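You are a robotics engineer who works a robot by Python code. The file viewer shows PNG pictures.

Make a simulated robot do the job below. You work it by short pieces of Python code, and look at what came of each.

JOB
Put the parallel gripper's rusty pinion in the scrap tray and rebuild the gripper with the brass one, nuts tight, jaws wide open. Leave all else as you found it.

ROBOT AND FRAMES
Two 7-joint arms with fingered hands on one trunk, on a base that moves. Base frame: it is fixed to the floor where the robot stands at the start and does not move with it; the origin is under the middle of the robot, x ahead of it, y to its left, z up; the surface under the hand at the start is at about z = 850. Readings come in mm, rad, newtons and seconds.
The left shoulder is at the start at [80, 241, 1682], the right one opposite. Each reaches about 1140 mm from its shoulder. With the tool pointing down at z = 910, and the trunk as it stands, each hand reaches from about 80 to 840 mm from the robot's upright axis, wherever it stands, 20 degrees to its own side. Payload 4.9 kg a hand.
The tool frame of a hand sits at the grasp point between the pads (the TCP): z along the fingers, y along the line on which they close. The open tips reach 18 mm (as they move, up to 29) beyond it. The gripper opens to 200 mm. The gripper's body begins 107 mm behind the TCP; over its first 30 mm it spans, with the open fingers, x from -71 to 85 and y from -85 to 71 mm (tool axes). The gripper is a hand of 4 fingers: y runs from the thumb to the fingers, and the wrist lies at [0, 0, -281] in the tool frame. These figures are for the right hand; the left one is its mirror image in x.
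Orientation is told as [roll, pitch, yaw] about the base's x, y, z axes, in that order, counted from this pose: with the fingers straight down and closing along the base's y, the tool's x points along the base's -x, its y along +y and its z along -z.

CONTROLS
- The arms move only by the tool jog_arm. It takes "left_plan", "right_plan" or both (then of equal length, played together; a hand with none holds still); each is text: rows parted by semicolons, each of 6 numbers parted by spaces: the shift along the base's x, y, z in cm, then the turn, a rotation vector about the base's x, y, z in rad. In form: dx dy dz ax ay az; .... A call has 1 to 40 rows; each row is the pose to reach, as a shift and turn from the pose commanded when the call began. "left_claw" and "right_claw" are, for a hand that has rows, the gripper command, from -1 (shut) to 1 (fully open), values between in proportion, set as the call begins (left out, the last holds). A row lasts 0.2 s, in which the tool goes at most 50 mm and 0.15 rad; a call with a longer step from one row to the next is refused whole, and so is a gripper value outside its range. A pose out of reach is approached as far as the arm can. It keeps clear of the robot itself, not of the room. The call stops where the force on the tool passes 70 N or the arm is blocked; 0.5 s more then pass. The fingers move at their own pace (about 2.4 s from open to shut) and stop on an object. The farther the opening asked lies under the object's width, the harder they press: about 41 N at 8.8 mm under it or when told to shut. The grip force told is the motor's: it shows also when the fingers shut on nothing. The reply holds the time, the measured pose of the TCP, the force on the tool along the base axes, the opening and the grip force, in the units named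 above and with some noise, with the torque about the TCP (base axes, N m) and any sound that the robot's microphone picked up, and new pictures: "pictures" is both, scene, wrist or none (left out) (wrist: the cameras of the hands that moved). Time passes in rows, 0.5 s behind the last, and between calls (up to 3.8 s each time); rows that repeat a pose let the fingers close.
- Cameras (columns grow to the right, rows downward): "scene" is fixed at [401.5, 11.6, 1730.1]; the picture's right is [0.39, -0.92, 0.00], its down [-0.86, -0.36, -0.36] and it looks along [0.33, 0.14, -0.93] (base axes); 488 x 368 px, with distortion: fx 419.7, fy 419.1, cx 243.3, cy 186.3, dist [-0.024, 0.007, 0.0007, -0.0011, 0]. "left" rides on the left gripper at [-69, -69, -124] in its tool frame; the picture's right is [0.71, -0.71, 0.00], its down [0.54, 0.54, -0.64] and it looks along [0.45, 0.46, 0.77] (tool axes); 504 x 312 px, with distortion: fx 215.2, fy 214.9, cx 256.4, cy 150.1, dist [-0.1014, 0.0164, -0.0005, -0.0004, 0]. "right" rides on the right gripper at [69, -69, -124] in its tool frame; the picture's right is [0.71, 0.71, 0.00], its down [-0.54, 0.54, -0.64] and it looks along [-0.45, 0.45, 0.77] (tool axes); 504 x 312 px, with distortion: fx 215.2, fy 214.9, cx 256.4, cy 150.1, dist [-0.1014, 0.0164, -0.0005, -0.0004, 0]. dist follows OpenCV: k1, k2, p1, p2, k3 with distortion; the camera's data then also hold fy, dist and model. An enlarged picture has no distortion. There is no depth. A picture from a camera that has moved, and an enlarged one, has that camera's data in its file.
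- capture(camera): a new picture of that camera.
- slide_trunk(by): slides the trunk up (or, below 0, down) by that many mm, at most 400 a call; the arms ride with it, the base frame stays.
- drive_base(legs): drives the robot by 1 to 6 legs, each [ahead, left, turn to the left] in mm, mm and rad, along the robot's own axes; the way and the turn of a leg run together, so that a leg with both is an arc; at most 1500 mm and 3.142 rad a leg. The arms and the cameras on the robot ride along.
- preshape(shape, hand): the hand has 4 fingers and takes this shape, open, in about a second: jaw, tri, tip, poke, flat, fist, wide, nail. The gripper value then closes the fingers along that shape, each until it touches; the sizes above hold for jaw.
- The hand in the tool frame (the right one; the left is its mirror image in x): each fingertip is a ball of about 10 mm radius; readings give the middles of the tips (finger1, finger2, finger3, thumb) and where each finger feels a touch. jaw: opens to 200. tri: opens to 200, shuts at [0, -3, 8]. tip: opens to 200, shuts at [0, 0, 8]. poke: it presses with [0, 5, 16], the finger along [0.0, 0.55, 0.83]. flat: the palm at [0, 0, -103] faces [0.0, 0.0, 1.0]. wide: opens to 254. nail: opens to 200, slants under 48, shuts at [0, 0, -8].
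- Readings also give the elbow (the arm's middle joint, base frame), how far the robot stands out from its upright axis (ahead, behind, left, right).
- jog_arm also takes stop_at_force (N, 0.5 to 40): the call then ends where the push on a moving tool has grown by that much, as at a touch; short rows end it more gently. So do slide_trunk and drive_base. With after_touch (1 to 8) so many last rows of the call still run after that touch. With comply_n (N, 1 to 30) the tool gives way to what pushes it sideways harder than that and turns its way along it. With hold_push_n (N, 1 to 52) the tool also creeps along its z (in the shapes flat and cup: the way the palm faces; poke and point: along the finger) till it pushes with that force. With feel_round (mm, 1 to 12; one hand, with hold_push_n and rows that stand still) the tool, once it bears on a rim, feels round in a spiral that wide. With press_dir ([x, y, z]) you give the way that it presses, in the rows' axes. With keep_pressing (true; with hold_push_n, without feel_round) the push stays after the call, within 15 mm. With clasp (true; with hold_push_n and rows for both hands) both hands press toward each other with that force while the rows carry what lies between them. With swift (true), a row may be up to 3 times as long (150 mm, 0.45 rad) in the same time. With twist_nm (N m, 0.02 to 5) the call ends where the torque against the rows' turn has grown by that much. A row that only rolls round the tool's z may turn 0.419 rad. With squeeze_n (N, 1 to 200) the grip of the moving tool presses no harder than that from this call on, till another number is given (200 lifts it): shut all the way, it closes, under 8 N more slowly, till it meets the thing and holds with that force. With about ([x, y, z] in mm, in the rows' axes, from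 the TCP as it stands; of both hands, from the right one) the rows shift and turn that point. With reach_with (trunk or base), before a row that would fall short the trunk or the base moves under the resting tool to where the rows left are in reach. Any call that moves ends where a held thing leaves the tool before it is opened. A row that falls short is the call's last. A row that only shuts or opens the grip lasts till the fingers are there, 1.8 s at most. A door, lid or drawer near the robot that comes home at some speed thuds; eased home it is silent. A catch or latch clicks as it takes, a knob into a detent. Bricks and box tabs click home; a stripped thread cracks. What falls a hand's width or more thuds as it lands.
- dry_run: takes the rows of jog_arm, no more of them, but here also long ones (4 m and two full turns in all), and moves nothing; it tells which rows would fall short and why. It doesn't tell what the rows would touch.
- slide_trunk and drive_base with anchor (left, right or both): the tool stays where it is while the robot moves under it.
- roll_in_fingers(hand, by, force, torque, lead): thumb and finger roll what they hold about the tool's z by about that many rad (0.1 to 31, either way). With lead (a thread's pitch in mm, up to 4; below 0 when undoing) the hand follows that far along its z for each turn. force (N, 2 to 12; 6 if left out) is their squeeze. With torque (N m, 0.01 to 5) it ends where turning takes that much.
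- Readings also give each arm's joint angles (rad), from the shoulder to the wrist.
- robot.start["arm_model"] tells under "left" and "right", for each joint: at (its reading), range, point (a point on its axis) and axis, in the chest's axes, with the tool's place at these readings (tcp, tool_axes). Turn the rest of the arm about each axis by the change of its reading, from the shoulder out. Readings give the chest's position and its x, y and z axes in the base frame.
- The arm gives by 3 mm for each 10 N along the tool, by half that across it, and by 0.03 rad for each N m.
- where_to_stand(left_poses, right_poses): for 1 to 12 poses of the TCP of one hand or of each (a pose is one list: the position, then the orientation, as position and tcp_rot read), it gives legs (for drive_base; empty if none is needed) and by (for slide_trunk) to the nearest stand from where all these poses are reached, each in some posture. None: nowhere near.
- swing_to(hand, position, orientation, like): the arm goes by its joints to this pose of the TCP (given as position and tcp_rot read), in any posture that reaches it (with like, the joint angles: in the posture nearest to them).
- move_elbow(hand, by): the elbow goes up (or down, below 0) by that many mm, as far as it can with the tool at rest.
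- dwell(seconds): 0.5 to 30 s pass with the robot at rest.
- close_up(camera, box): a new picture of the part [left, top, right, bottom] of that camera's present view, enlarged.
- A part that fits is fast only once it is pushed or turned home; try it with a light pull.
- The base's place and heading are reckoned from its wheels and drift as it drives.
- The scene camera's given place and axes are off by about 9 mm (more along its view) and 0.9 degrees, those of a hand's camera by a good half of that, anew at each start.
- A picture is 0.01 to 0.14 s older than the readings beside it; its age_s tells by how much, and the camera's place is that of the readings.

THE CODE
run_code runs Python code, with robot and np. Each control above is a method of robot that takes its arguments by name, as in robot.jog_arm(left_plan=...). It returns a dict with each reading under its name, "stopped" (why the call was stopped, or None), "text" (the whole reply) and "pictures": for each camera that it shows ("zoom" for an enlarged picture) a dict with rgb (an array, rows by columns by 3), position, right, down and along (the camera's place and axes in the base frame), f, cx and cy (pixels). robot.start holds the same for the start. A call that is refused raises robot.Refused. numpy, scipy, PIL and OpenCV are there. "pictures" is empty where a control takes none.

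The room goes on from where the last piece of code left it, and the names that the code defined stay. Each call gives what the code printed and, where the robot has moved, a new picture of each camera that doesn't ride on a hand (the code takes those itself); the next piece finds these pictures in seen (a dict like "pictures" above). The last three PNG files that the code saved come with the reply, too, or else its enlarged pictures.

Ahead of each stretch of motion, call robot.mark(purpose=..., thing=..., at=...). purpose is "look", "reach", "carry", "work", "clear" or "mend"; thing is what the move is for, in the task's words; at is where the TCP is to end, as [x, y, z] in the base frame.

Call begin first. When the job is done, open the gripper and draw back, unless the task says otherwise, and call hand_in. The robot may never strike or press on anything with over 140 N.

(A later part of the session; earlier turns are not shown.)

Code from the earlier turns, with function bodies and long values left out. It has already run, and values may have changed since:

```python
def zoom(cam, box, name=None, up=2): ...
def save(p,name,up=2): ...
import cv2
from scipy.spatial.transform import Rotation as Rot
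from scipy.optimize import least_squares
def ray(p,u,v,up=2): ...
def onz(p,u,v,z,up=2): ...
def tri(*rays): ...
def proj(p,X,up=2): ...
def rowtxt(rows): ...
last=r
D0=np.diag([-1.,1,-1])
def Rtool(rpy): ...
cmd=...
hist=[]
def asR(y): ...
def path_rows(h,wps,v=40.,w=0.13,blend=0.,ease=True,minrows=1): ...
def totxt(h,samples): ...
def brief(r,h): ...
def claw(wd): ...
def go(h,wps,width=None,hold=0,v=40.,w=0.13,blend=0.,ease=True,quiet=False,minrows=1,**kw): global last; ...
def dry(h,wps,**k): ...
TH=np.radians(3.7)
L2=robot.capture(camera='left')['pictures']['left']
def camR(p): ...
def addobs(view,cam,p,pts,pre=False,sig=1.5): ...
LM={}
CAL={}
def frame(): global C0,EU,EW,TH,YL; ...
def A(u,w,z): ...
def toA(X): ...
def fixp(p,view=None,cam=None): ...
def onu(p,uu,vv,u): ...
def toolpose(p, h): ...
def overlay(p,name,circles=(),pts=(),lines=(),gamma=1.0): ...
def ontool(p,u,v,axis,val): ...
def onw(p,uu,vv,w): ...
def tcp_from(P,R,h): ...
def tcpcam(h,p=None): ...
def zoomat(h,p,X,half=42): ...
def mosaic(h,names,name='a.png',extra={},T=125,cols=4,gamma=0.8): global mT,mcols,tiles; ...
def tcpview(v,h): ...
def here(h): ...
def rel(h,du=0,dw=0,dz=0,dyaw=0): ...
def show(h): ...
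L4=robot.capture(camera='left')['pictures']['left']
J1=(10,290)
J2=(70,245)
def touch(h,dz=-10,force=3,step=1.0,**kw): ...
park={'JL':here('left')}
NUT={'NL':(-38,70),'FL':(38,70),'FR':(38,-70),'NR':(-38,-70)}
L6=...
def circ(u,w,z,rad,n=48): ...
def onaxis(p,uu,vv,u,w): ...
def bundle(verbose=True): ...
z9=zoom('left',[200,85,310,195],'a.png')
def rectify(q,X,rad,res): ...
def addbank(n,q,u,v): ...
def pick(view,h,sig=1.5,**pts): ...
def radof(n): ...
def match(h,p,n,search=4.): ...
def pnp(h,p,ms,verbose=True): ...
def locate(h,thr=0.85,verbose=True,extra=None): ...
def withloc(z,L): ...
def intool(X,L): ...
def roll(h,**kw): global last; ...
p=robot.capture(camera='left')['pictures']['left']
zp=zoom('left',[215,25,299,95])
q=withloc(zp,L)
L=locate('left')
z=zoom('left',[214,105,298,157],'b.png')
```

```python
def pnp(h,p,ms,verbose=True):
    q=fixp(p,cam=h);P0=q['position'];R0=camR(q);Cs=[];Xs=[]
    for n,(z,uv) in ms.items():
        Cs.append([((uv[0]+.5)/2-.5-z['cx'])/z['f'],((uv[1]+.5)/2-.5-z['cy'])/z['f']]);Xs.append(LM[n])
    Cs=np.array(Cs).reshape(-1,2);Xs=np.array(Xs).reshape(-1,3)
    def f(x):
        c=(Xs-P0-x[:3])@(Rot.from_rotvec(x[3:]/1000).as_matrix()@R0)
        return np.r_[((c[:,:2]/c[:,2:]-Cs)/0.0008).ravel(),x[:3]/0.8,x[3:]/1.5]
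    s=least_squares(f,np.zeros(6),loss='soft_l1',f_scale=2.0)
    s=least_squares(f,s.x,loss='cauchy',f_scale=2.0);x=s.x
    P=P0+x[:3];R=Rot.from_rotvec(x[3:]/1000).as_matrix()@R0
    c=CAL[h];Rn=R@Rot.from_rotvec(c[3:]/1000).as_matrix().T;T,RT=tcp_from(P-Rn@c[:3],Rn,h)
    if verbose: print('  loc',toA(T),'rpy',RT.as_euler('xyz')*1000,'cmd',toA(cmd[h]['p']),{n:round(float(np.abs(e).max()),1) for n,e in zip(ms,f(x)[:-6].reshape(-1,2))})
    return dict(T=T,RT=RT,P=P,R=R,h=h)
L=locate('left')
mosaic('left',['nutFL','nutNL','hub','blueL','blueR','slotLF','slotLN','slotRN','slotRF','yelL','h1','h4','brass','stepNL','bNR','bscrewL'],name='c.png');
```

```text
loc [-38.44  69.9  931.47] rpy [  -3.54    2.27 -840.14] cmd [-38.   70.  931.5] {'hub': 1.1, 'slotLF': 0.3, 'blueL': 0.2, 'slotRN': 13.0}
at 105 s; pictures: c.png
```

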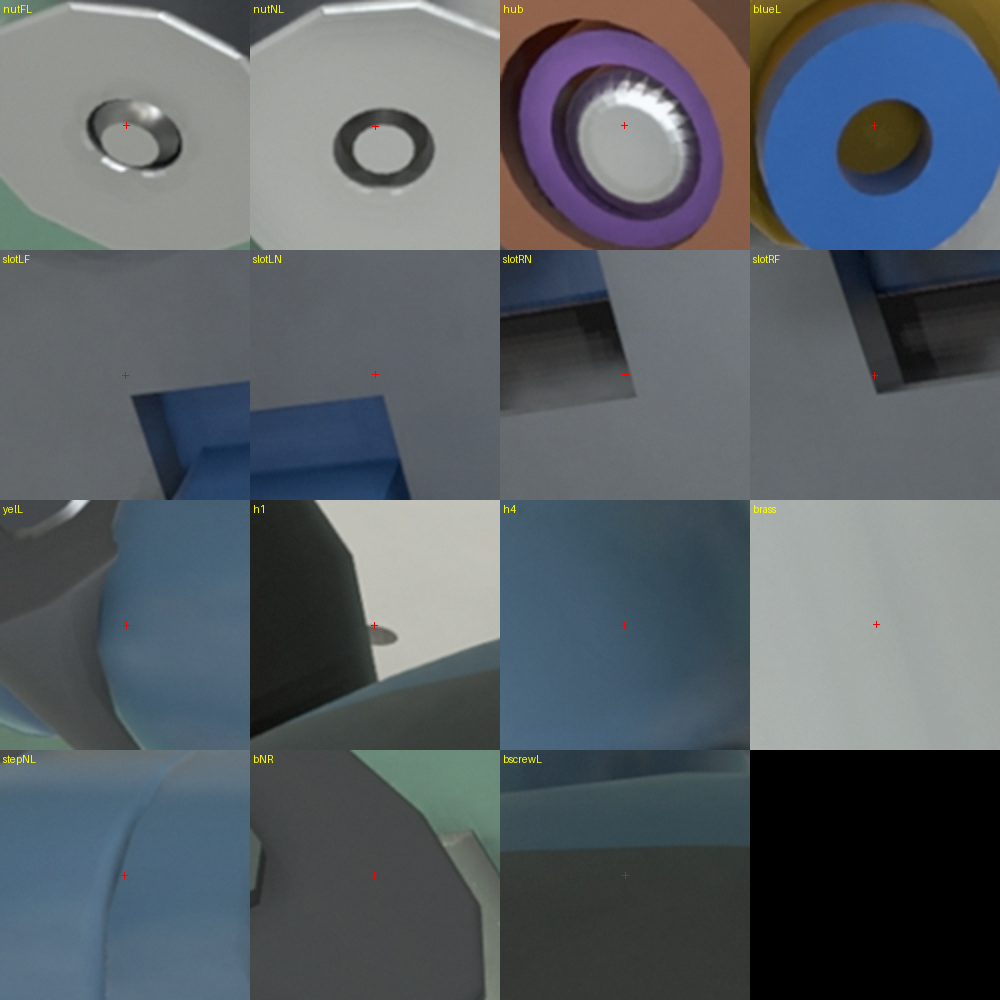

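```python
pick('L9','left',nutFL=(130,144),nutNL=(383,149),hub=(632,148),blueL=(884,147),slotLF=(131,396),slotLN=(383,395),slotRN=(637,396),slotRF=(877,394))
bundle();frame()
P,R=tcpview('L9','left');print('L9',toA(P),R.as_euler('xyz')*1000)
def nutz(n,h='left',L=None,name=None):
    """fit the nut's 12-gon top face; returns its height"""
    pass
r=go('left',[rel('left',du=0.4,dz=-1.8)])
robot.mark(purpose='work', thing="near left nut", at=list(A(*NUT['NL'],930)))
def stroke(h,ang,dz=0,width=None,step=0.14,wait=True,quiet=True,**kw):
    global last
    n=int(np.ceil(abs(ang)/step));p0,R0=here(h)
    sm=([(p0,R0)] if wait else [])+[(p0+[0,0,dz*(i+1)/n],Rot.from_euler('z',ang*(i+1)/n)*R0) for i in range(n)]
    a={h+'_plan':totxt(h,sm)}
    if width is not None: a[h+'_claw']=claw(width)
    r=robot.jog_arm(**a,**kw);last=r;cmd[h]=dict(p=sm[-1][0].copy(),R=sm[-1][1]);hist.append((h,cmd[h]['p'].copy(),r))
    if not quiet or r['stopped']: brief(r,h)
    return r
r=go('left',[here('left')],width=0,squeeze_n=15)
za=zoom('left',[214,105,298,157],'a.png')
r=stroke('left',np.radians(70),dz=0.4,wait=False,quiet=False)
L=locate('left')
zb=zoom('left',[214,105,298,157],'b.png')
```

```text
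rms 0.52 {'scene': array([-0.17, -4.68,  1.27,  0.77,  6.23,  1.43]), 'left': array([-0.49,  0.56, -6.68,  6.2 , -3.13,  0.94]), 'right': array([-0.32,  4.26,  1.35, -0.36, -0.11,  0.47])} pre [-1.08  0.7   0.74]
{'L8': array([ 0.63,  0.59,  0.09, -0.9 , -0.17,  0.39]), 'L9': array([ 0.43, -0.72, -0.96, -0.82, -0.24,  0.8 ])}
bad []
L9 [-38.43  69.83 931.81] [  -3.7     1.77 -838.89]
t=105.8 stopped=None cmd=[623.83 123.57 929.7 ] position=[623.4, 123.2, 930.0] tcp_rot=[-0.005, 0.0, -0.837] wrist_force=[-0.9, -0.6, 0.0] torque=[-0.03, -0.01, -0.01] width=34.0 gripper_force=0.0 fingertips=[[-145.8, 0.6, -13.5], [-1.1, 26.0, 8.1], [145.9, 0.2, -13.1], [-0.9, -27.3, 7.8]]
   left joints allow a turn about the tool's z of: [4.014, -2.269]
t=107.3 stopped=None cmd=[623.83 123.57 929.7 ] position=[623.5, 123.0, 929.8] tcp_rot=[-0.005, 0.0, -0.837] wrist_force=[0.3, 0.6, -0.2] torque=[-0.01, 0.05, 0.0] width=13.7 gripper_force=15.3 fingertips=[[-134.8, -0.1, -4.0], [0.5, 16.3, 8.0], [129.9, 0.3, -0.4], [-0.1, -16.0, 7.4]]
   left_mean force: [0.01, -0.19, 0.12]
   left_touch: [-, [-1.0, 11.8, 7.8], -, [1.7, -12.5, 7.5]]
   left joints allow a turn about the tool's z of: [4.014, -2.269]
t=109.6 stopped=None cmd=[623.83 123.57 930.1 ] position=[623.5, 123.1, 930.0] tcp_rot=[-0.003, 0.0, 0.377] wrist_force=[-1.6, 0.8, -1.0] torque=[-0.04, 0.03, -0.02] width=13.7 gripper_force=14.9 fingertips=[[-116.8, -0.7, 6.5], [0.5, 16.3, 8.0], [115.3, -0.3, 6.1], [-0.1, -16.0, 7.4]]
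   left_touch: [-, [-1.1, 11.8, 7.8], -, [-0.1, -11.4, 7.8]]
   left joints allow a turn about the tool's z of: [5.236, -1.047]
  loc [-37.84  69.92 930.09] rpy [ -2.16  -1.81 378.96] cmd [-37.54  69.96 930.1 ] {'hub': 1.5, 'blueR': 1.9, 'slotLF': 0.6, 'slotLN': 5.7, 'yelL': 2.7, 'slotRN': 0.3, 'slotRF': 1.1}
at 110 s; pictures: scene, a.png, b.png
```

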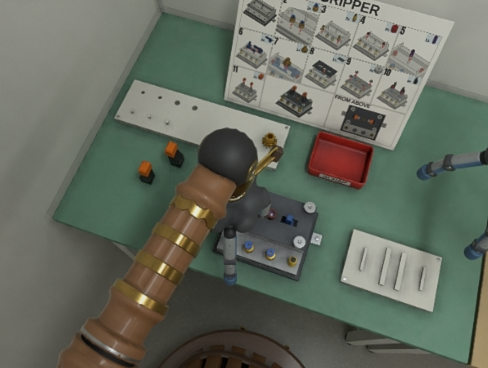

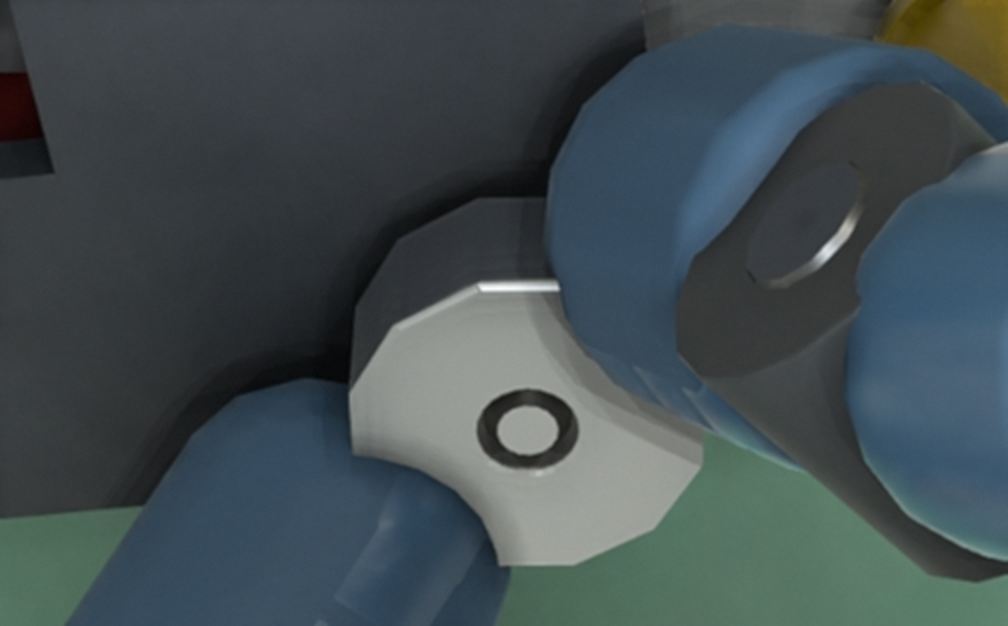

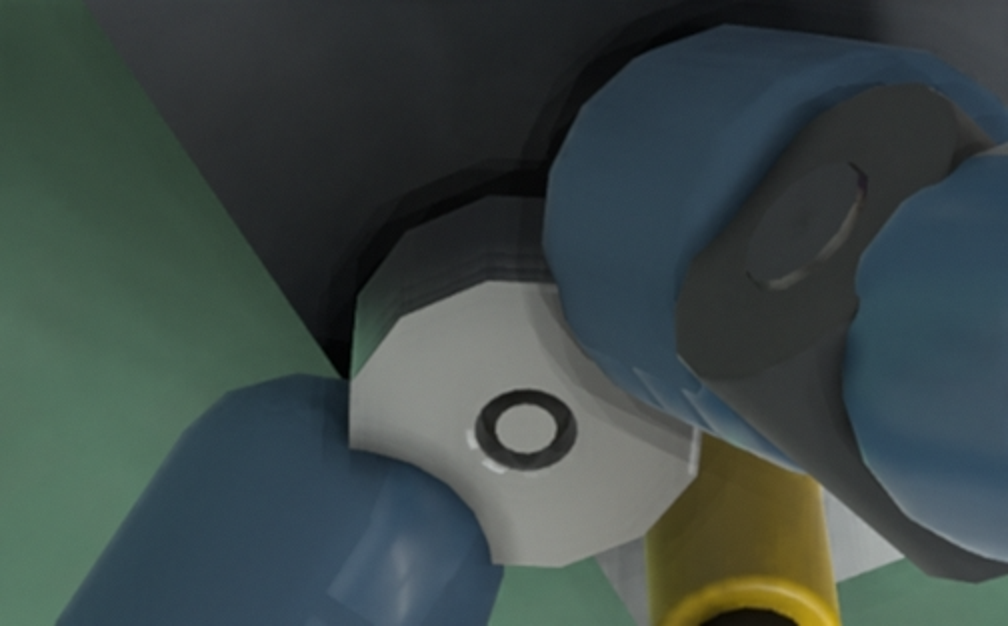

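```python
def holez(h,n,L=None,save_as=None,z0=None):
    L=L or locate(h,verbose=False)
    z=zoom(h,[214,105,298,157],save_as);q=withloc(z,L)
    zt=z0 if z0 is not None else L['T'][2]-5
    u,v=proj(q,A(*NUT[n],zt),1);g=cv2.cvtColor(z['rgb'],cv2.COLOR_RGB2GRAY).astype(float)
    u0,v0=int(u),int(v);w=g[v0-45:v0+46,u0-40:u0+41];m=(w<np.median(w)*0.72).astype(np.uint8)
    cs,_=cv2.findContours(m,cv2.RETR_EXTERNAL,cv2.CHAIN_APPROX_NONE);best=None
    for c in cs:
        hull=cv2.convexHull(c);a=cv2.contourArea(hull)
        x,y,ww,hh=cv2.boundingRect(hull)
        if 35<ww<65 and 25<hh<55:
            M=cv2.moments(hull);best=(M['m10']/M['m00']+u0-40,M['m01']/M['m00']+v0-45)
    if best is None: return None,L
    o,d=ray(q,*best,up=1);X,e=tri((o,d),(A(*NUT[n],900),np.array([0,0,1.])));return (round(X[2],2),e[0]),L
print(holez('left','NL'))
SW=np.radians(70)
for i in range(5):
    try: r=stroke('left',-SW,dz=0.0 if i==0 else -0.55,width=31,step=0.41)
    except robot.Refused as e: print('refused',e);break
    r=stroke('left',SW,dz=0.8,width=0,step=0.41)
    hz,L=holez('left','NL',save_as='a.png')
    print(r['t'],'F',r['left_wrist_force'],'w',r['left_width'],'hole',hz,'tcp',toA(L['T']),'cmdz',cmd['left']['p'][2])
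```

```text
((np.float64(925.34), 0.02), {'T': array([623.57, 123.59, 930.15]), 'RT': Rotation.from_matrix(array([[ 0.93, -0.37, -0.  ],
                            [ 0.37,  0.93,  0.  ],
                            [ 0.  , -0.  ,  1.  ]])), 'P': array([ 716.62,   84.19, 1059.94]), 'R': array([[-0.4 , -0.71, -0.58],
       [-0.92,  0.31,  0.25],
       [-0.  ,  0.64, -0.77]]), 'h': 'left'})
113.9 F [-0.9, -2.0, 0.2] w 17.4 hole (np.float64(925.41), 0.01) tcp [-37.3   69.34 930.29] cmdz 930.9
118.5 F [-1.8, 0.4, -2.0] w 18.4 hole (np.float64(925.58), 0.02) tcp [-37.46  69.65 930.3 ] cmdz 931.15
122.7 F [0.6, 0.7, -0.6] w 17.5 hole (np.float64(925.85), 0.0) tcp [-37.5   69.82 930.79] cmdz 931.4
126.7 F [-0.9, 0.2, 0.7] w 18.0 hole (np.float64(926.04), 0.05) tcp [-37.58  69.29 930.54] cmdz 931.65
131.1 F [-0.9, 0.0, -0.4] w 19.4 hole (np.float64(926.17), 0.04) tcp [-37.7   70.05 930.52] cmdz 931.9
at 131 s; pictures: scene, a.png
```

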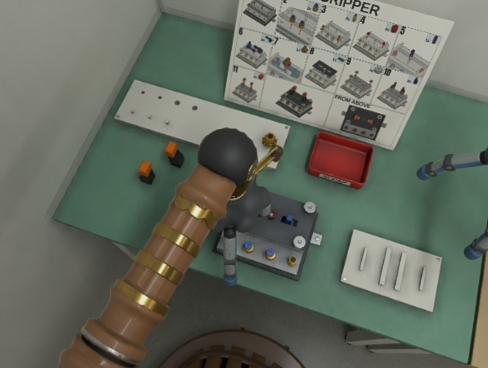

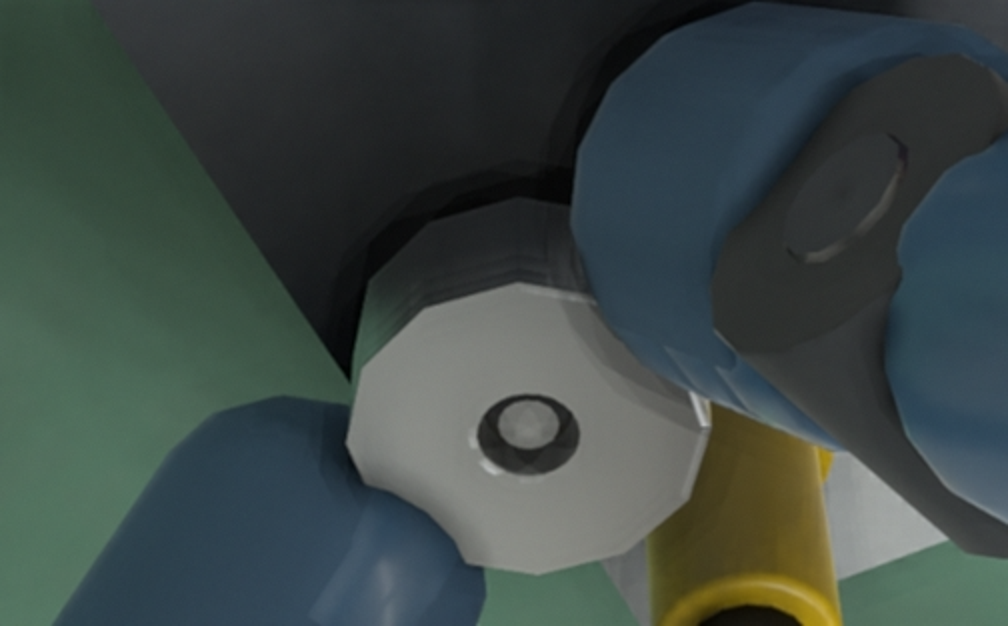

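```python
def ontoolcam(h,p,u,v,axis,val):
    q=fixp(p,cam=h);T,RT=tcpcam(h,p);Rt=RT.as_matrix()@D0
    o,d=ray(q,u,v);o=Rt.T@(o-T);d=Rt.T@d;return o+d*(val-o[axis])/d[axis]
print('w20.6 thumb distal',ontoolcam('left',L4,569,245,0,-11),'knuckle',ontoolcam('left',L4,672,240,0,-12.5))
print('w20.6 f2 distal',ontoolcam('left',L4,427,346,0,-11),'knuckle',ontoolcam('left',L4,376,441,0,-12.5))
print('w42 thumb distal',ontoolcam('left',L6,597,224,0,-11),'knuckle',ontoolcam('left',L6,709,215,0,-12.5))
print('w56 thumb distal',ontoolcam('left',L2,617,208,0,-11),'knuckle',ontoolcam('left',L2,733,207,0,-12.5))
print('spare curled distal',ontoolcam('left',L4,222,62,1,-11),'knuckle',ontoolcam('left',L4,198,170,1,-12.5))
print('spare open distal',ontoolcam('left',L2,122,17,1,-11),'knuckle',ontoolcam('left',L2,155,158,1,-12.5))
L=locate('left')
p=robot.capture(camera='left')['pictures']['left'];q=withloc(p,L)
def finger_pts(wd):
    r=wd/2
    return np.array([[r+12.3,6.2],[r+27,-13],[r*0.85+52,-47],[58,-108]])
Rt=L['RT'].as_matrix()@D0;circles=[]
for sg in (1,-1):
    for r_,z_ in finger_pts(last['left_width'])[:3]: circles.append((L['T']+Rt@[0,sg*r_,z_],12.5))
z=zoom('left',[170,70,380,240]);overlay(withloc(z,L),'a.png',circles=circles)
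```

```text
w20.6 thumb distal [-11.   -33.6  -18.68] knuckle [-12.5  -61.01 -48.8 ]
w20.6 f2 distal [-11.    38.33 -11.57] knuckle [-12.5   57.68 -46.45]
w42 thumb distal [-11.   -44.3  -19.19] knuckle [-12.5  -70.24 -49.17]
w56 thumb distal [-11.   -51.62 -19.06] knuckle [-12.5  -74.88 -51.7 ]
spare curled distal [-109.43  -11.    -21.18] knuckle [-92.11 -12.5  -60.1 ]
spare open distal [-126.01  -11.    -32.14] knuckle [-97.65 -12.5  -63.79]
  loc [-37.79  70.01 930.47] rpy [ -0.11  -2.95 380.29] cmd [-37.54  69.96 931.9 ] {'hub': 1.1, 'blueR': 2.2, 'slotLF': 1.0, 'slotLN': 5.5, 'yelL': 3.0, 'slotRN': 0.2, 'slotRF': 1.4}
at 131 s; pictures: a.png
```

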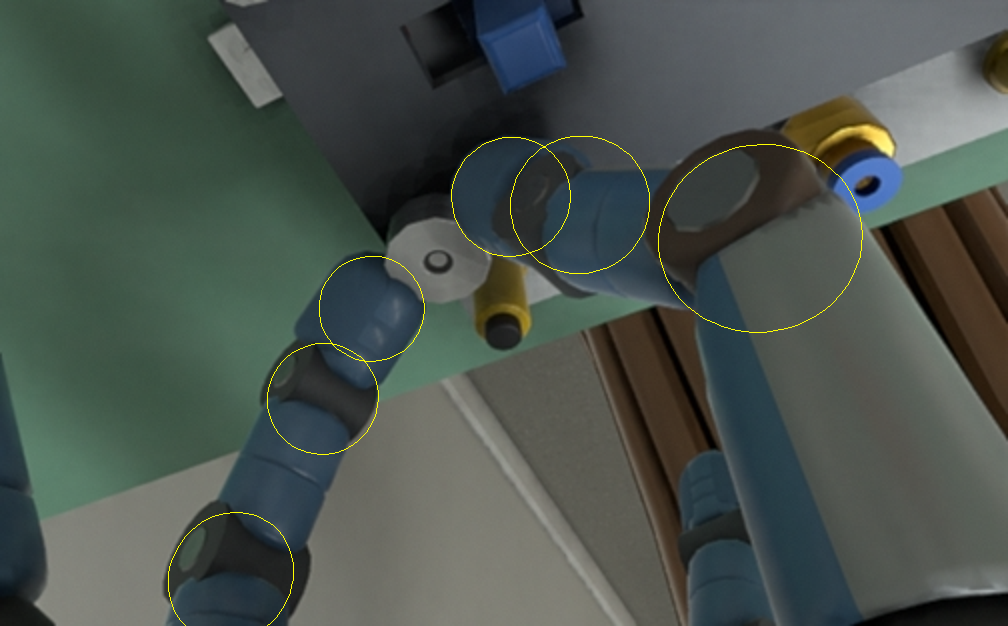

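```python
ZT=852.0
OB={}
def box(u0,u1,w0,w1,z1): return ('b',u0,u1,w0,w1,z1)
def cyl(u,w,r,z1): return ('c',u,w,r,z1)
def setposts(wl,wr):
    OB['postL']=box(-6,6,wl-6,wl+6,935.5);OB['postR']=box(-6,6,wr-6,wr+6,935.5)
setposts(34.5,-35)
OB['hub']=cyl(0,0,9,922.5)
for s,n in ((1,'L'),(-1,'R')):
    OB['yel'+n]=cyl(-73.8,68.8*s,5.3,917);OB['yelb'+n]=cyl(-73.8,68.8*s,8,912.5);OB['blue'+n]=cyl(-74,23*s,7.5,910.5)
for n,(u,w) in NUT.items(): OB['nut'+n]=cyl(u,w,12,925)
OB['J1']=box(J1[0]-13,J1[0]+13,J1[1]-16,J1[1]+13,928);OB['J2']=box(J2[0]-13,J2[0]+13,J2[1]-13,J2[1]+16,928)
OB['brass']=cyl(179.7,57.9,9.5,898);OB['board']=box(120,238,25,425,866);OB['tray']=box(138,245,-170,-30,888)
OB['body']=box(-48,48,-85,85,910.1);OB['step']=box(-94,-48,-85,85,886)
def sdf(o,P):
    if o[0]=='b':
        du=np.maximum(o[1]-P[:,0],P[:,0]-o[2]);dw=np.maximum(o[3]-P[:,1],P[:,1]-o[4]);dz=P[:,2]-o[5];D=np.stack([du,dw,dz],1)
    else: D=np.stack([np.hypot(P[:,0]-o[1],P[:,1]-o[2])-o[3],P[:,2]-o[4]],1)
    return np.linalg.norm(np.maximum(D,0),axis=1)+np.minimum(D.max(1),0)
def chain(pts,n=6):
    pts=np.array(pts,float);return np.vstack([np.linspace(a,b,n) for a,b in zip(pts[:-1],pts[1:])])
def pinchf(wd): r=wd/2;return chain([[r+12.3,6.0],[r+21,-4],[r+25.5,-15],[0.85*r+51,-48],[58,-108]])
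SP=[chain([[118,5.5],[109.5,-21],[92,-60],[60,-108]]),chain([[146,-13],[126,-32],[98,-64],[60,-108]]),chain([[133,-2],[118,-26],[95,-62],[60,-108]])]
def clearance(u,w,z,psi,widths=(20,31),ignore=(),spare=True,detail=False):
    ex=np.array([np.cos(psi),np.sin(psi)]);ey=np.array([-np.sin(psi),np.cos(psi)]);P=[]
    for wd in widths:
        f=pinchf(wd)
        for s in (1,-1): P.append(np.c_[[u,w]+s*f[:,:1]*ey,z-f[:,1]])
    if spare:
        for f in SP:
            for s in (1,-1): P.append(np.c_[[u,w]+s*f[:,:1]*ex,z-f[:,1]])
    P=np.vstack(P);d={k:sdf(o,P).min()-12.7 for k,o in OB.items() if k not in ignore};k=min(d,key=d.get)
    return (d[k],k) if detail else d[k]
def arcs(n,z,margin=1.5,lo=-270,hi=70):
    ps=np.arange(lo,hi+1,2);ok=np.array([clearance(*NUT[n],z,np.radians(p),ignore=('nut'+n,'body'))>margin for p in ps]);out=[];s=None
    for p,o in zip(np.r_[ps,hi+2],np.r_[ok,False]):
        if o and s is None: s=p
        if not o and s is not None: out.append((int(s),int(p-2)));s=None
    return out
for n in NUT:
    for z in (929.7,931.5,933,935,937,939,941,943): print(n,z,arcs(n,z))
print([(p,clearance(-38,70,930,np.radians(p),ignore=('nutNL','body'),detail=True)) for p in (-70,-60,-52,18,30)])
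```

```text
NL 929.7 [(-238, -152), (-58, 28)]
NL 931.5 [(-238, -152), (-58, 28)]
NL 933 [(-238, -152), (-114, -114), (-58, 28), (66, 66)]
NL 935 [(-238, -152), (-114, -108), (-58, 28), (66, 70)]
NL 937 [(-264, -262), (-240, -150), (-116, -96), (-84, -82), (-60, 30), (64, 70)]
NL 939 [(-266, -262), (-240, -148), (-118, -94), (-86, -82), (-60, 32), (62, 70)]
NL 941 [(-270, -262), (-240, -146), (-120, -82), (-60, 34), (60, 70)]
NL 943 [(-270, -262), (-240, -142), (-122, -82), (-60, 38), (58, 70)]
FL 929.7 [(-260, -248), (-208, -188), (-170, -164), (-152, -122), (-80, -68), (-28, -8), (10, 16), (28, 58)]
FL 931.5 [(-260, -246), (-208, -188), (-170, -122), (-80, -66), (-28, -8), (10, 58)]
FL 933 [(-260, -246), (-208, -188), (-172, -122), (-80, -66), (-28, -8), (8, 58)]
FL 935 [(-262, -246), (-208, -186), (-174, -122), (-98, -98), (-82, -66), (-28, -6), (6, 58)]
FL 937 [(-264, -244), (-210, -120), (-98, -96), (-84, -64), (-30, 60)]
FL 939 [(-266, -242), (-212, -120), (-98, -94), (-86, -62), (-32, 60)]
FL 941 [(-270, -240), (-214, -120), (-98, -60), (-34, 60)]
FL 943 [(-270, -238), (-218, -120), (-98, -58), (-38, 60)]
FR 929.7 [(-238, -208), (-196, -190), (-172, -152), (-112, -100), (-58, -28), (-16, -10), (8, 28), (68, 70)]
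FR 931.5 [(-238, -190), (-172, -152), (-112, -100), (-58, -10), (8, 28), (68, 70)]
FR 933 [(-238, -188), (-172, -152), (-114, -100), (-58, -8), (8, 28), (66, 70)]
FR 935 [(-262, -262), (-238, -186), (-174, -152), (-114, -98), (-82, -82), (-58, -6), (6, 28), (66, 70)]
FR 937 [(-264, -262), (-240, -150), (-114, -96), (-84, -82), (-60, 30), (66, 70)]
FR 939 [(-266, -262), (-240, -148), (-116, -94), (-86, -82), (-60, 32), (64, 70)]
FR 941 [(-270, -262), (-240, -146), (-118, -82), (-60, 34), (62, 70)]
FR 943 [(-270, -262), (-240, -144), (-122, -82), (-60, 36), (58, 70)]
NR 929.7 [(-208, -122), (-28, 58)]
NR 931.5 [(-208, -122), (-28, 58)]
NR 933 [(-246, -246), (-208, -122), (-66, -66), (-28, 58)]
NR 935 [(-252, -246), (-208, -122), (-72, -66), (-28, 58)]
NR 937 [(-264, -246), (-210, -120), (-98, -96), (-84, -66), (-30, 60)]
NR 939 [(-266, -244), (-212, -120), (-98, -94), (-86, -64), (-32, 60)]
NR 941 [(-270, -242), (-214, -120), (-98, -62), (-34, 60)]
NR 943 [(-270, -238), (-216, -120), (-98, -58), (-36, 60)]
[(-70, (np.float64(-14.413748202598864), 'postR')), (-60, (np.float64(0.6000000000000121), 'postR')), (-52, (np.float64(4.605314835799518), 'yelL')), (18, (np.float64(7.672115107391171), 'postL')), (30, (np.float64(0.47317349768080774), 'postL'))]
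at 131 s; pictures: none, as the robot has not moved
```

```python
for h,p,r in hist[-13:]:
    print(r['t'],r['left_width'],r['left_gripper_force'],r['left_fingertips'][0],r['left_fingertips'][2],r['left_tcp_rot'],r['left_torque'])
```

```text
105.8 34.0 0.0 [-145.8, 0.6, -13.5] [145.9, 0.2, -13.1] [-0.005, 0.0, -0.837] [-0.03, -0.01, -0.01]
107.3 13.7 15.3 [-134.8, -0.1, -4.0] [129.9, 0.3, -0.4] [-0.005, 0.0, -0.837] [-0.01, 0.05, 0.0]
109.6 13.7 14.9 [-116.8, -0.7, 6.5] [115.3, -0.3, 6.1] [-0.003, 0.0, 0.377] [-0.04, 0.03, -0.02]
111.8 32.1 0.0 [-145.6, 0.7, -12.9] [145.5, 0.1, -13.4] [0.001, 0.0, -0.847] [0.02, -0.03, -0.03]
113.9 17.4 14.7 [-120.8, 0.2, 3.9] [117.9, -0.1, 5.2] [-0.001, 0.0, 0.382] [-0.04, 0.01, -0.03]
116.2 32.0 0.0 [-146.6, -0.8, -13.2] [145.7, 0.6, -12.5] [-0.004, -0.004, -0.851] [0.01, -0.02, -0.02]
118.5 18.4 14.3 [-115.9, 0.4, 5.9] [119.0, 0.2, 4.8] [-0.004, 0.003, 0.377] [-0.04, 0.02, 0.0]
120.7 29.3 0.2 [-145.9, -0.7, -13.5] [145.8, -0.2, -13.0] [-0.001, 0.002, -0.853] [0.05, -0.02, 0.0]
122.7 17.5 15.0 [-124.1, 0.0, 3.4] [119.1, -0.4, 4.6] [-0.001, 0.0, 0.379] [0.01, 0.01, -0.02]
124.8 30.6 0.1 [-146.8, 0.0, -13.7] [141.6, 0.1, -9.2] [-0.006, 0.0, -0.852] [-0.02, 0.02, -0.01]
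126.7 18.0 14.8 [-122.4, 0.0, 4.2] [119.8, -0.2, 4.9] [-0.001, 0.0, 0.383] [0.01, -0.01, -0.02]
128.8 31.9 0.0 [-146.5, 0.0, -13.3] [144.9, -0.4, -12.9] [-0.004, 0.001, -0.851] [-0.01, 0.0, 0.01]
131.1 19.4 14.9 [-116.9, -0.2, 6.2] [116.9, -0.2, 6.3] [0.0, -0.004, 0.381] [-0.01, 0.04, 0.01]
at 131 s; pictures: none, as the robot has not moved
```

```python
ARC={'NL':(-55,25),'NR':(-25,55),'FL':(-25,55),'FR':(-55,25)}
top={'NL':926.2}
def move_turn(h,p,psi,width=None,wait=True,step=0.41,**kw):
    global last
    p0,R0=here(h);R1=Rot.from_euler('z',TH+psi);rv=(R1*R0.inv()).as_rotvec();p=np.array(p,float)
    n=max(int(np.ceil(np.linalg.norm(rv)/step)),1)
    sm=([(p0,R0)] if wait else [])+[(p0+(p-p0)*(i+1)/n,Rot.from_rotvec(rv*(i+1)/n)*R0) for i in range(n)]
    a={h+'_plan':totxt(h,sm)}
    if width is not None: a[h+'_claw']=claw(width)
    r=robot.jog_arm(**a,**kw);last=r;cmd[h]=dict(p=p.copy(),R=R1);hist.append((h,p.copy(),r))
    if r['stopped']: brief(r,h)
    return r
def undo(n,N,shut=0,arc=None,pull=0.9,first_open=True):
    h='left';a0,a1=np.radians(arc or ARC[n])
    for i in range(N):
        p=cmd[h]['p'].copy();p[2]=max(929.9,top[n]+3.2)
        if i>0 or first_open:
            r=move_turn(h,p,a0,width=31)
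            if r['stopped']: return 'stop'
        r=move_turn(h,p+[0,0,pull],a1,width=shut)
        if r['stopped']: return 'stop'
        exp=top[n]+(a1-a0)/(2*np.pi)
        hz,L=holez(h,n,save_as='a.png',z0=exp)
        print(r['t'],'F',r['left_wrist_force'],'w',r['left_width'],r['left_gripper_force'],'spare',r['left_fingertips'][0][0],r['left_fingertips'][2][0],'hole',hz and (float(hz[0]),hz[1]),'exp %.2f'%exp,'tcp',toA(L['T']),[l for l in r['text'].split('\n') if 'heard' in l])
        if hz is None: top[n]=exp;return 'nohole'
        if hz[0]-exp>0.4 or hz[1]>0.4: top[n]=hz[0];return 'free?'
        top[n]=0.5*(exp+hz[0])
    return 'ok'
print(undo('NL',3,shut=12))
print(undo('NL',7,shut=0))
```

```text
135.5 F [-1.6, 0.6, -0.1] w 17.7 14.5 spare -122.3 116.9 hole (926.27, 0.02) exp 926.42 tcp [-37.66  70.47 929.46] []
139.8 F [-0.2, 1.4, -1.0] w 15.2 15.4 spare -123.1 122.8 hole (926.62, 0.04) exp 926.57 tcp [-37.72  70.   929.76] []
144.2 F [-0.1, 1.6, 0.8] w 20.3 14.8 spare -117.0 117.4 hole (926.72, 0.07) exp 926.82 tcp [-38.18  70.07 929.64] []
ok
148.8 F [-0.5, 1.6, 0.6] w 16.2 15.0 spare -116.1 120.3 hole (926.99, 0.01) exp 926.99 tcp [-37.74  70.3  929.95] []
153.9 F [1.4, 1.4, -2.7] w 18.0 14.8 spare -116.2 129.6 hole (927.23, 0.06) exp 927.21 tcp [-37.89  69.46 930.15] []
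158.3 F [0.5, -0.1, 0.4] w 18.8 7.1 spare -118.3 117.6 hole (927.28, 0.03) exp 927.44 tcp [-37.52  69.66 930.81] []
162.8 F [-1.8, 0.5, 0.5] w 20.9 14.6 spare -125.1 122.0 hole (927.53, 0.09) exp 927.58 tcp [-37.68  69.7  930.69] []
167.5 F [-2.7, 0.8, -0.7] w 20.3 14.6 spare -119.9 118.6 hole (927.66, 0.06) exp 927.78 tcp [-37.74  69.65 931.09] []
172.1 F [0.1, 2.0, 0.4] w 19.8 15.1 spare -123.2 120.2 hole (929.26, 0.21) exp 927.94 tcp [-37.53  69.95 932.71] []
free?
at 172 s; pictures: scene, a.png
```

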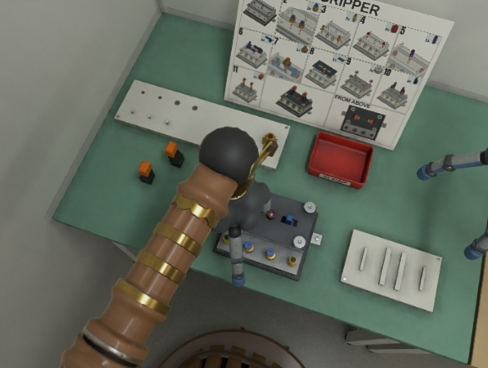

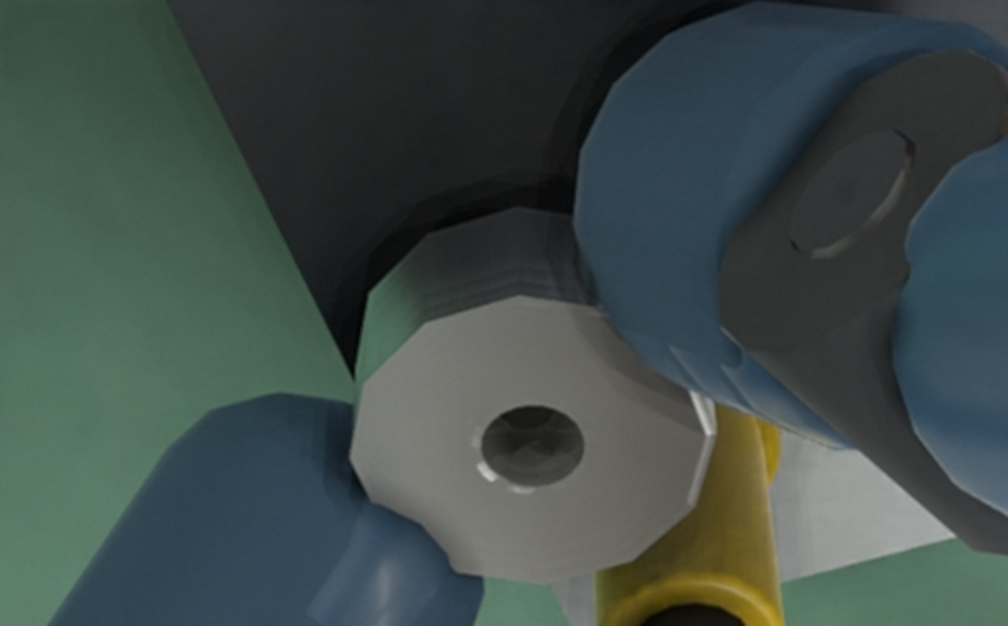

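```python
robot.mark(purpose='carry', thing="near left nut", at=list(A(-108,180,872)))
r=go('left',[rel('left',dz=5)],v=2,ease=False)
print(holez('left','NL',save_as='a.png')[0])
```

```text
t=173.2 stopped=None cmd=[623.83 123.57 936.82] position=[622.7, 122.3, 936.7] tcp_rot=[0.003, 0.002, 0.495] wrist_force=[-0.6, 0.5, -0.5] torque=[0.02, 0.0, -0.02] width=19.8 gripper_force=15.6 fingertips=[[-118.7, 0.2, 6.1], [0.0, 17.9, 8.3], [116.2, -0.2, 6.2], [-0.4, -18.8, 7.1]]
   left_touch: [-, [-0.9, 10.7, 8.0], -, [0.0, -12.4, 7.5]]
   left joints allow a turn about the tool's z of: [5.411, -0.873]
(np.float64(932.89), 0.4)
at 173 s; pictures: scene, a.png
```

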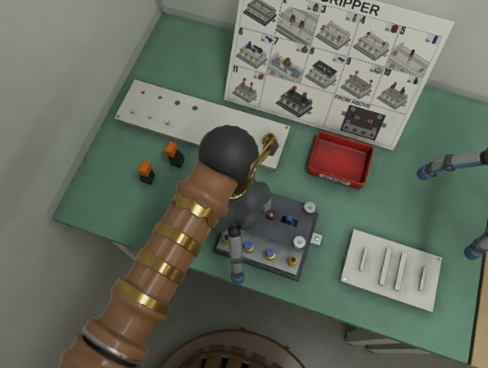

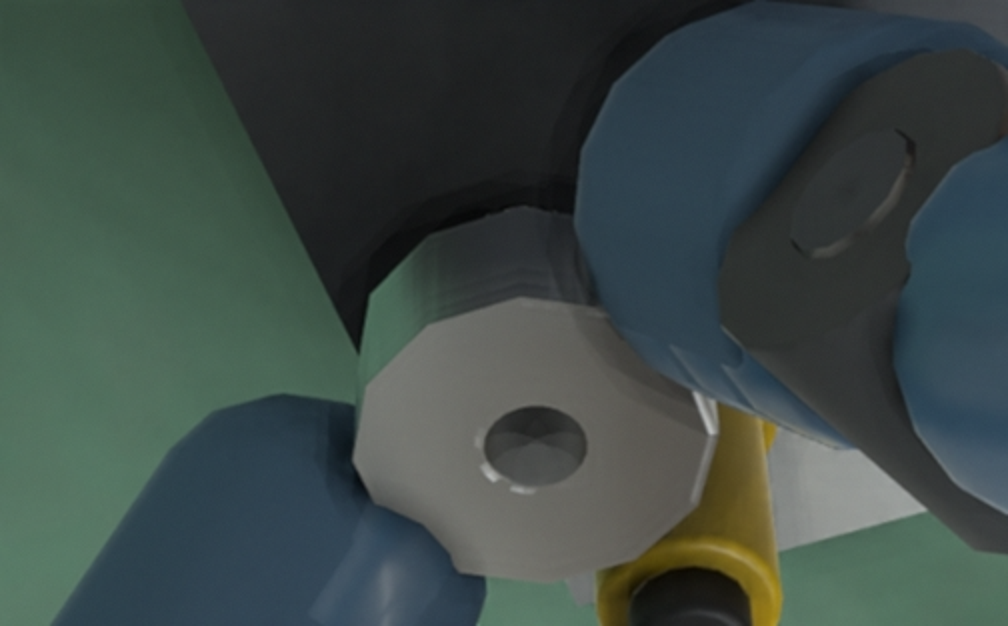

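```python
NP={'NL':(-108,180),'NR':(-77,180),'FL':(-46,180),'FR':(-15,180)};PY=TH-0.3
OB.pop('nutNL');OB['studNL']=cyl(*NUT['NL'],3,925.2)
for n in NP: print(n,clearance(*NP[n],870,-0.3,widths=(16,36),detail=True))
wp=[(A(*NUT['NL'],966),cmd['left']['R']),(A(*NP['NL'],966),PY),(A(*NP['NL'],880),PY)]
r=go('left',wp,blend=16,v=30)
show('left')
zs=zoom('scene',[205,180,285,240],'a.png')
z=zoom('left',[214,105,298,157],'b.png')
p=robot.capture(camera='left')['pictures']['left'];save(p,'c.png')
```

```text
NL (np.float64(39.15404982744444), 'body')
NR (np.float64(31.39051126544064), 'step')
FL (np.float64(18.801693332438127), 'board')
FR (np.float64(-2.747737866789395), 'board')
t=176.3 stopped=None cmd=[546.54 228.92 880.  ] position=[546.6, 227.8, 880.7] tcp_rot=[0.001, -0.001, -0.232] wrist_force=[0.1, 0.8, -0.6] torque=[0.02, -0.02, -0.01] width=19.8 gripper_force=15.1 fingertips=[[-118.0, 0.3, 6.5], [0.0, 17.9, 8.3], [116.2, -0.2, 6.2], [-0.4, -18.8, 7.1]]
   left_touch: [-, [-1.0, 10.9, 8.1], -, [0.2, -11.6, 6.1]]
   left joints allow a turn about the tool's z of: [5.411, -0.698]
  tcp(cam) in A [-108.75  180.74  879.49] rpy [   0.83    0.52 -231.58]  reading in A [-108.01  178.88  880.7 ] cmd in A [-108.  180.  880.]
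at 176 s; pictures: scene, a.png, b.png, c.png
```

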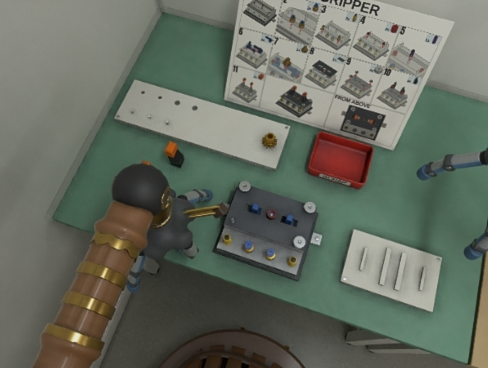

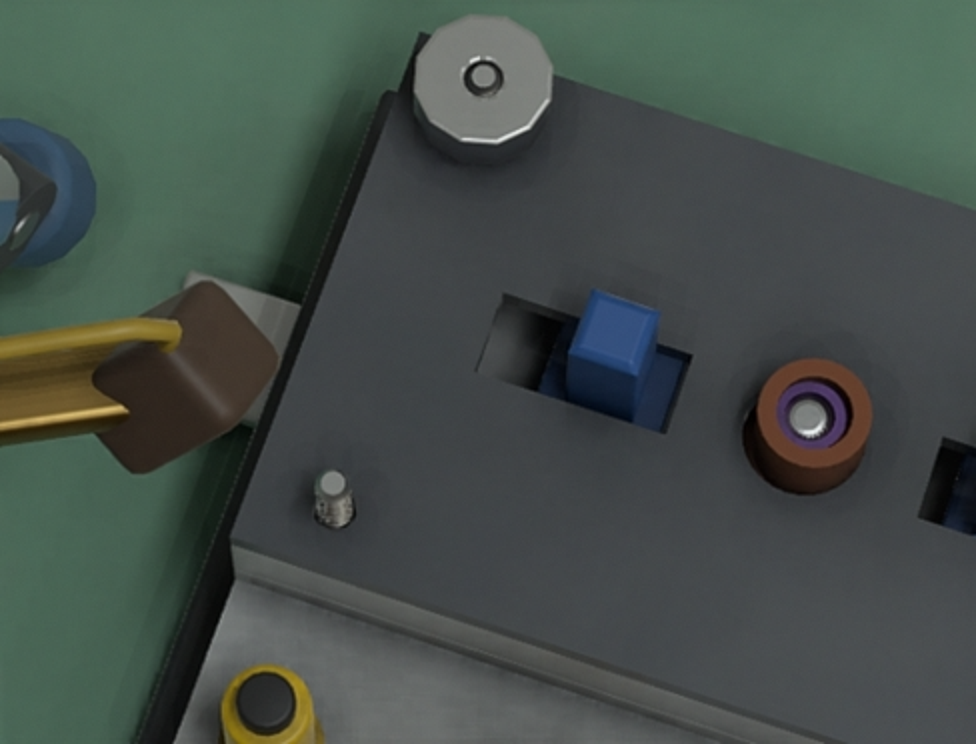

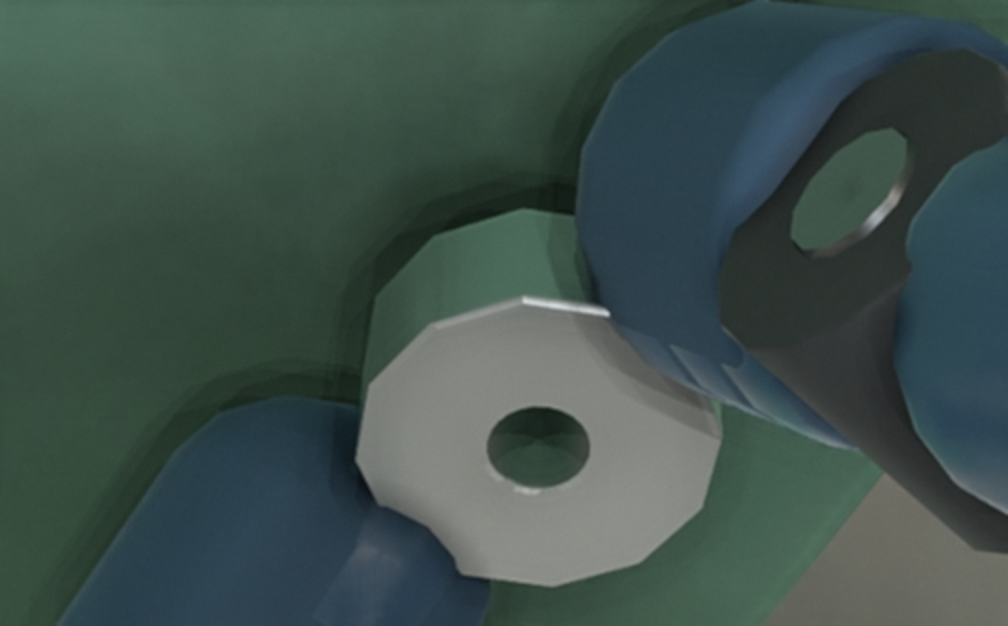

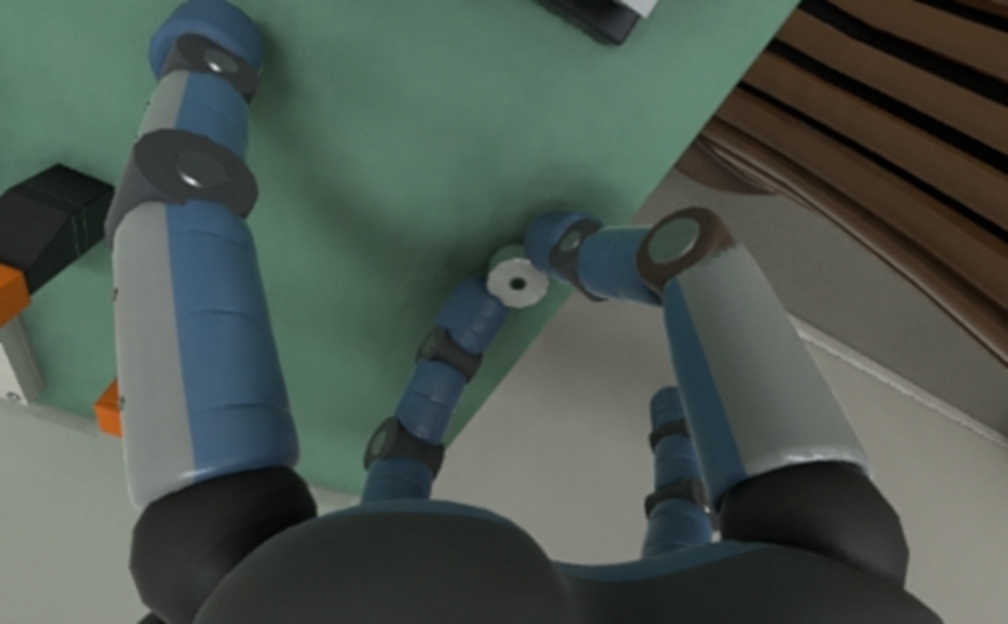

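```python
r=touch('left',dz=-10,force=2,step=1.0)
show('left')
z=zoom('left',[214,105,298,157],'a.png')
```

```text
t=178.7 stopped=None cmd=[546.54 228.92 870.  ] position=[546.6, 227.7, 871.5] tcp_rot=[0.001, -0.003, -0.232] wrist_force=[-0.3, -0.1, -0.5] torque=[-0.01, -0.04, -0.01] width=19.8 gripper_force=15.1 fingertips=[[-118.0, 0.3, 6.5], [0.0, 17.9, 8.3], [116.2, -0.2, 6.2], [-0.4, -18.8, 7.1]]
   left_touch: [-, [-0.5, 10.8, 7.6], -, [0.8, -12.3, 7.4]]
   left joints allow a turn about the tool's z of: [5.411, -0.698]
  tcp(cam) in A [-107.82  178.93  870.  ] rpy [   0.2    -0.19 -232.59]  reading in A [-108.02  178.78  871.5 ] cmd in A [-108.  180.  870.]
at 179 s; pictures: scene, a.png
```

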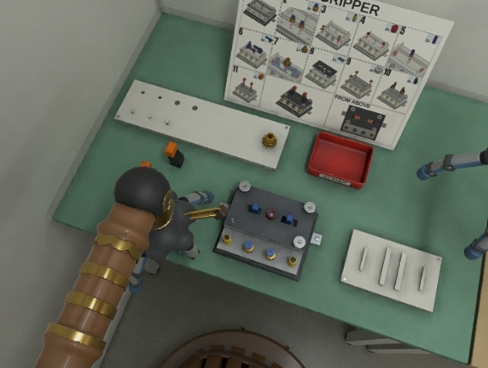

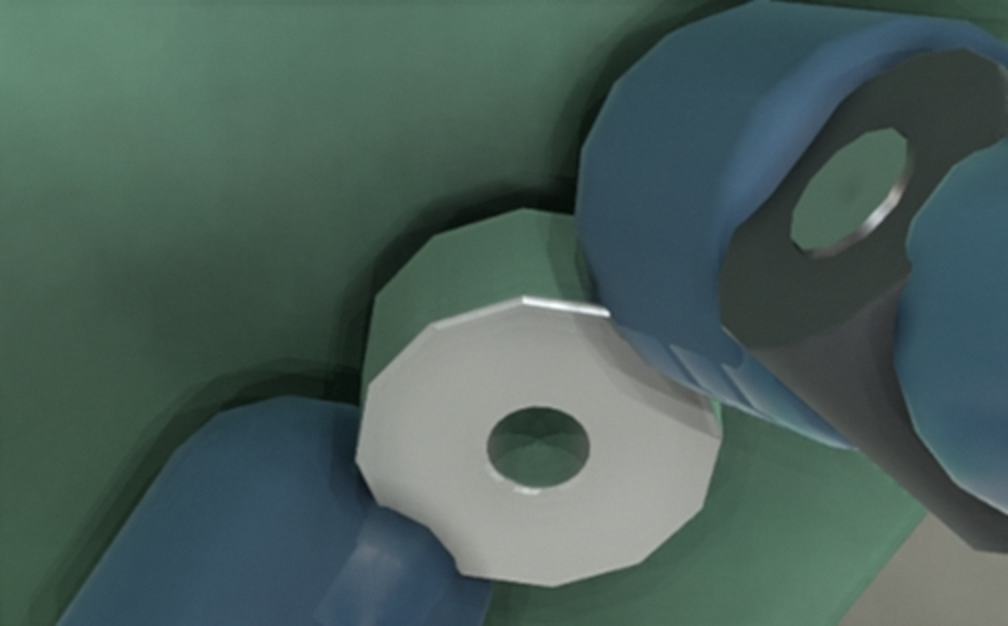

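```python
r=touch('left',dz=-4,force=1.5,step=0.8)
show('left')
z=zoom('left',[214,105,298,157],'a.png')
```

```text
t=180.1 stopped=stopped in row 5 (left hand): the force on the tool changed by as much as was asked; the commanded pose now lies on the row's line, as far along as the tool got cmd=[546.54 228.92 866.  ] position=[546.1, 227.6, 869.2] tcp_rot=[0.001, -0.001, -0.232] wrist_force=[-0.1, 0.1, 1.4] torque=[0.04, 0.03, 0.01] width=19.8 gripper_force=15.6 fingertips=[[-116.3, 0.5, 7.1], [0.0, 17.9, 8.3], [116.2, -0.2, 6.2], [-0.4, -18.8, 7.1]]
   left_touch: [-, [-0.7, 11.6, 9.1], -, [1.4, -11.8, 6.9]]
   left joints allow a turn about the tool's z of: [5.411, -0.698]
   stopped in row 5 (left hand): the force on the tool changed by as much as was asked; the commanded pose now lies on the row's line, as far along as the tool got
  tcp(cam) in A [-107.63  181.16  869.62] rpy [   3.05   -1.29 -232.96]  reading in A [-108.52  178.71  869.2 ] cmd in A [-108.    180.    869.41]
at 180 s; pictures: scene, a.png
```

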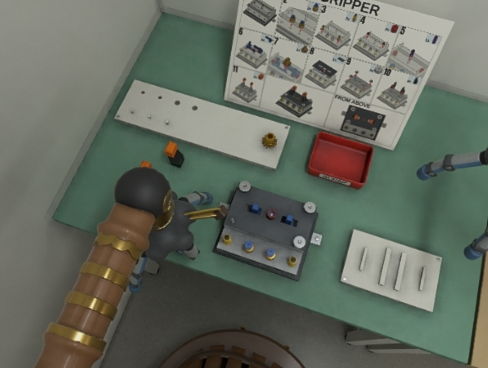

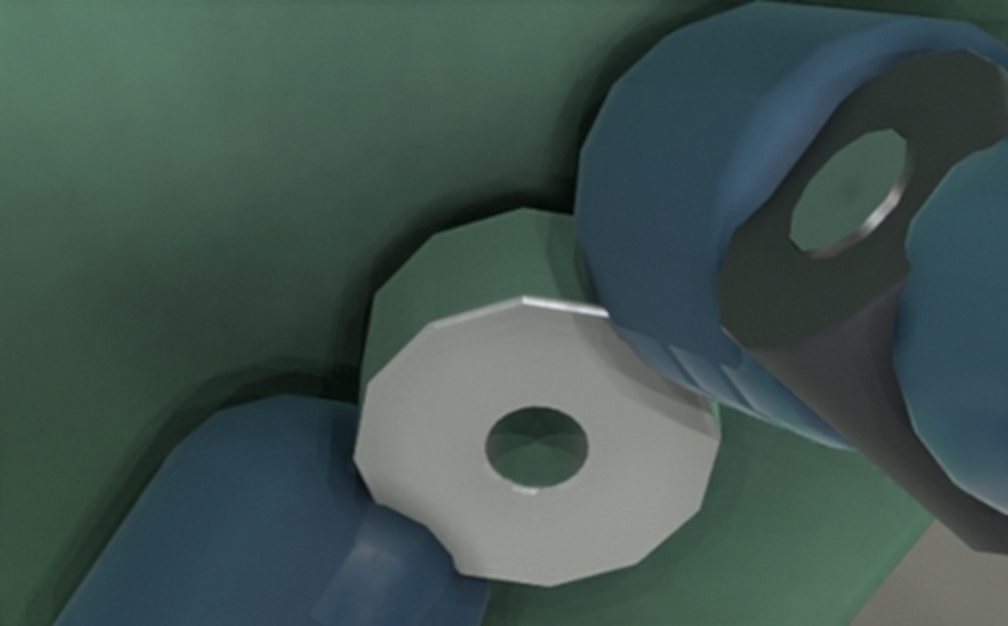

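```python
park['NL']=here('left')
robot.mark(purpose='clear', thing="near left nut", at=list(A(*NP['NL'],900)))
r=go('left',[here('left')],width=34)
parkimg={'NL':zoom('left',[214,105,298,157],'a.png')}
zs=zoom('scene',[236,180,316,240],'b.png');s=fixp(zs,'S')
for k in ('board','tray'): pass
OB['pNL']=cyl(*NP['NL'],12,865)
NP.update(FL=(-77,180),FR=(-46,180),NR=(-100,245))
for n in ('FL','FR','NR'): print(n,clearance(*NP[n],869.5,-0.3,widths=(16,34),detail=True))
```

```text
t=181.6 stopped=None cmd=[546.54 228.92 869.41] position=[545.9, 227.5, 868.9] tcp_rot=[0.001, -0.001, -0.232] wrist_force=[0.4, 0.2, -0.2] torque=[0.03, 0.0, 0.01] width=33.0 gripper_force=0.1 fingertips=[[-141.8, 0.5, -9.4], [0.3, 20.6, 4.7], [141.7, -0.9, -10.2], [-1.0, -21.7, 6.1]]
   left_mean force: [0.06, -0.11, 1.41]
   left_touch: [-, [-1.3, 10.9, 5.1], -, [1.8, -11.5, 6.2]]
   left joints allow a turn about the tool's z of: [5.411, -0.698]
FL (np.float64(6.940927102347018), 'pNL')
FR (np.float64(18.53470318109293), 'board')
NR (np.float64(6.197885534525817), 'pNL')
at 182 s; pictures: scene, a.png, b.png
```

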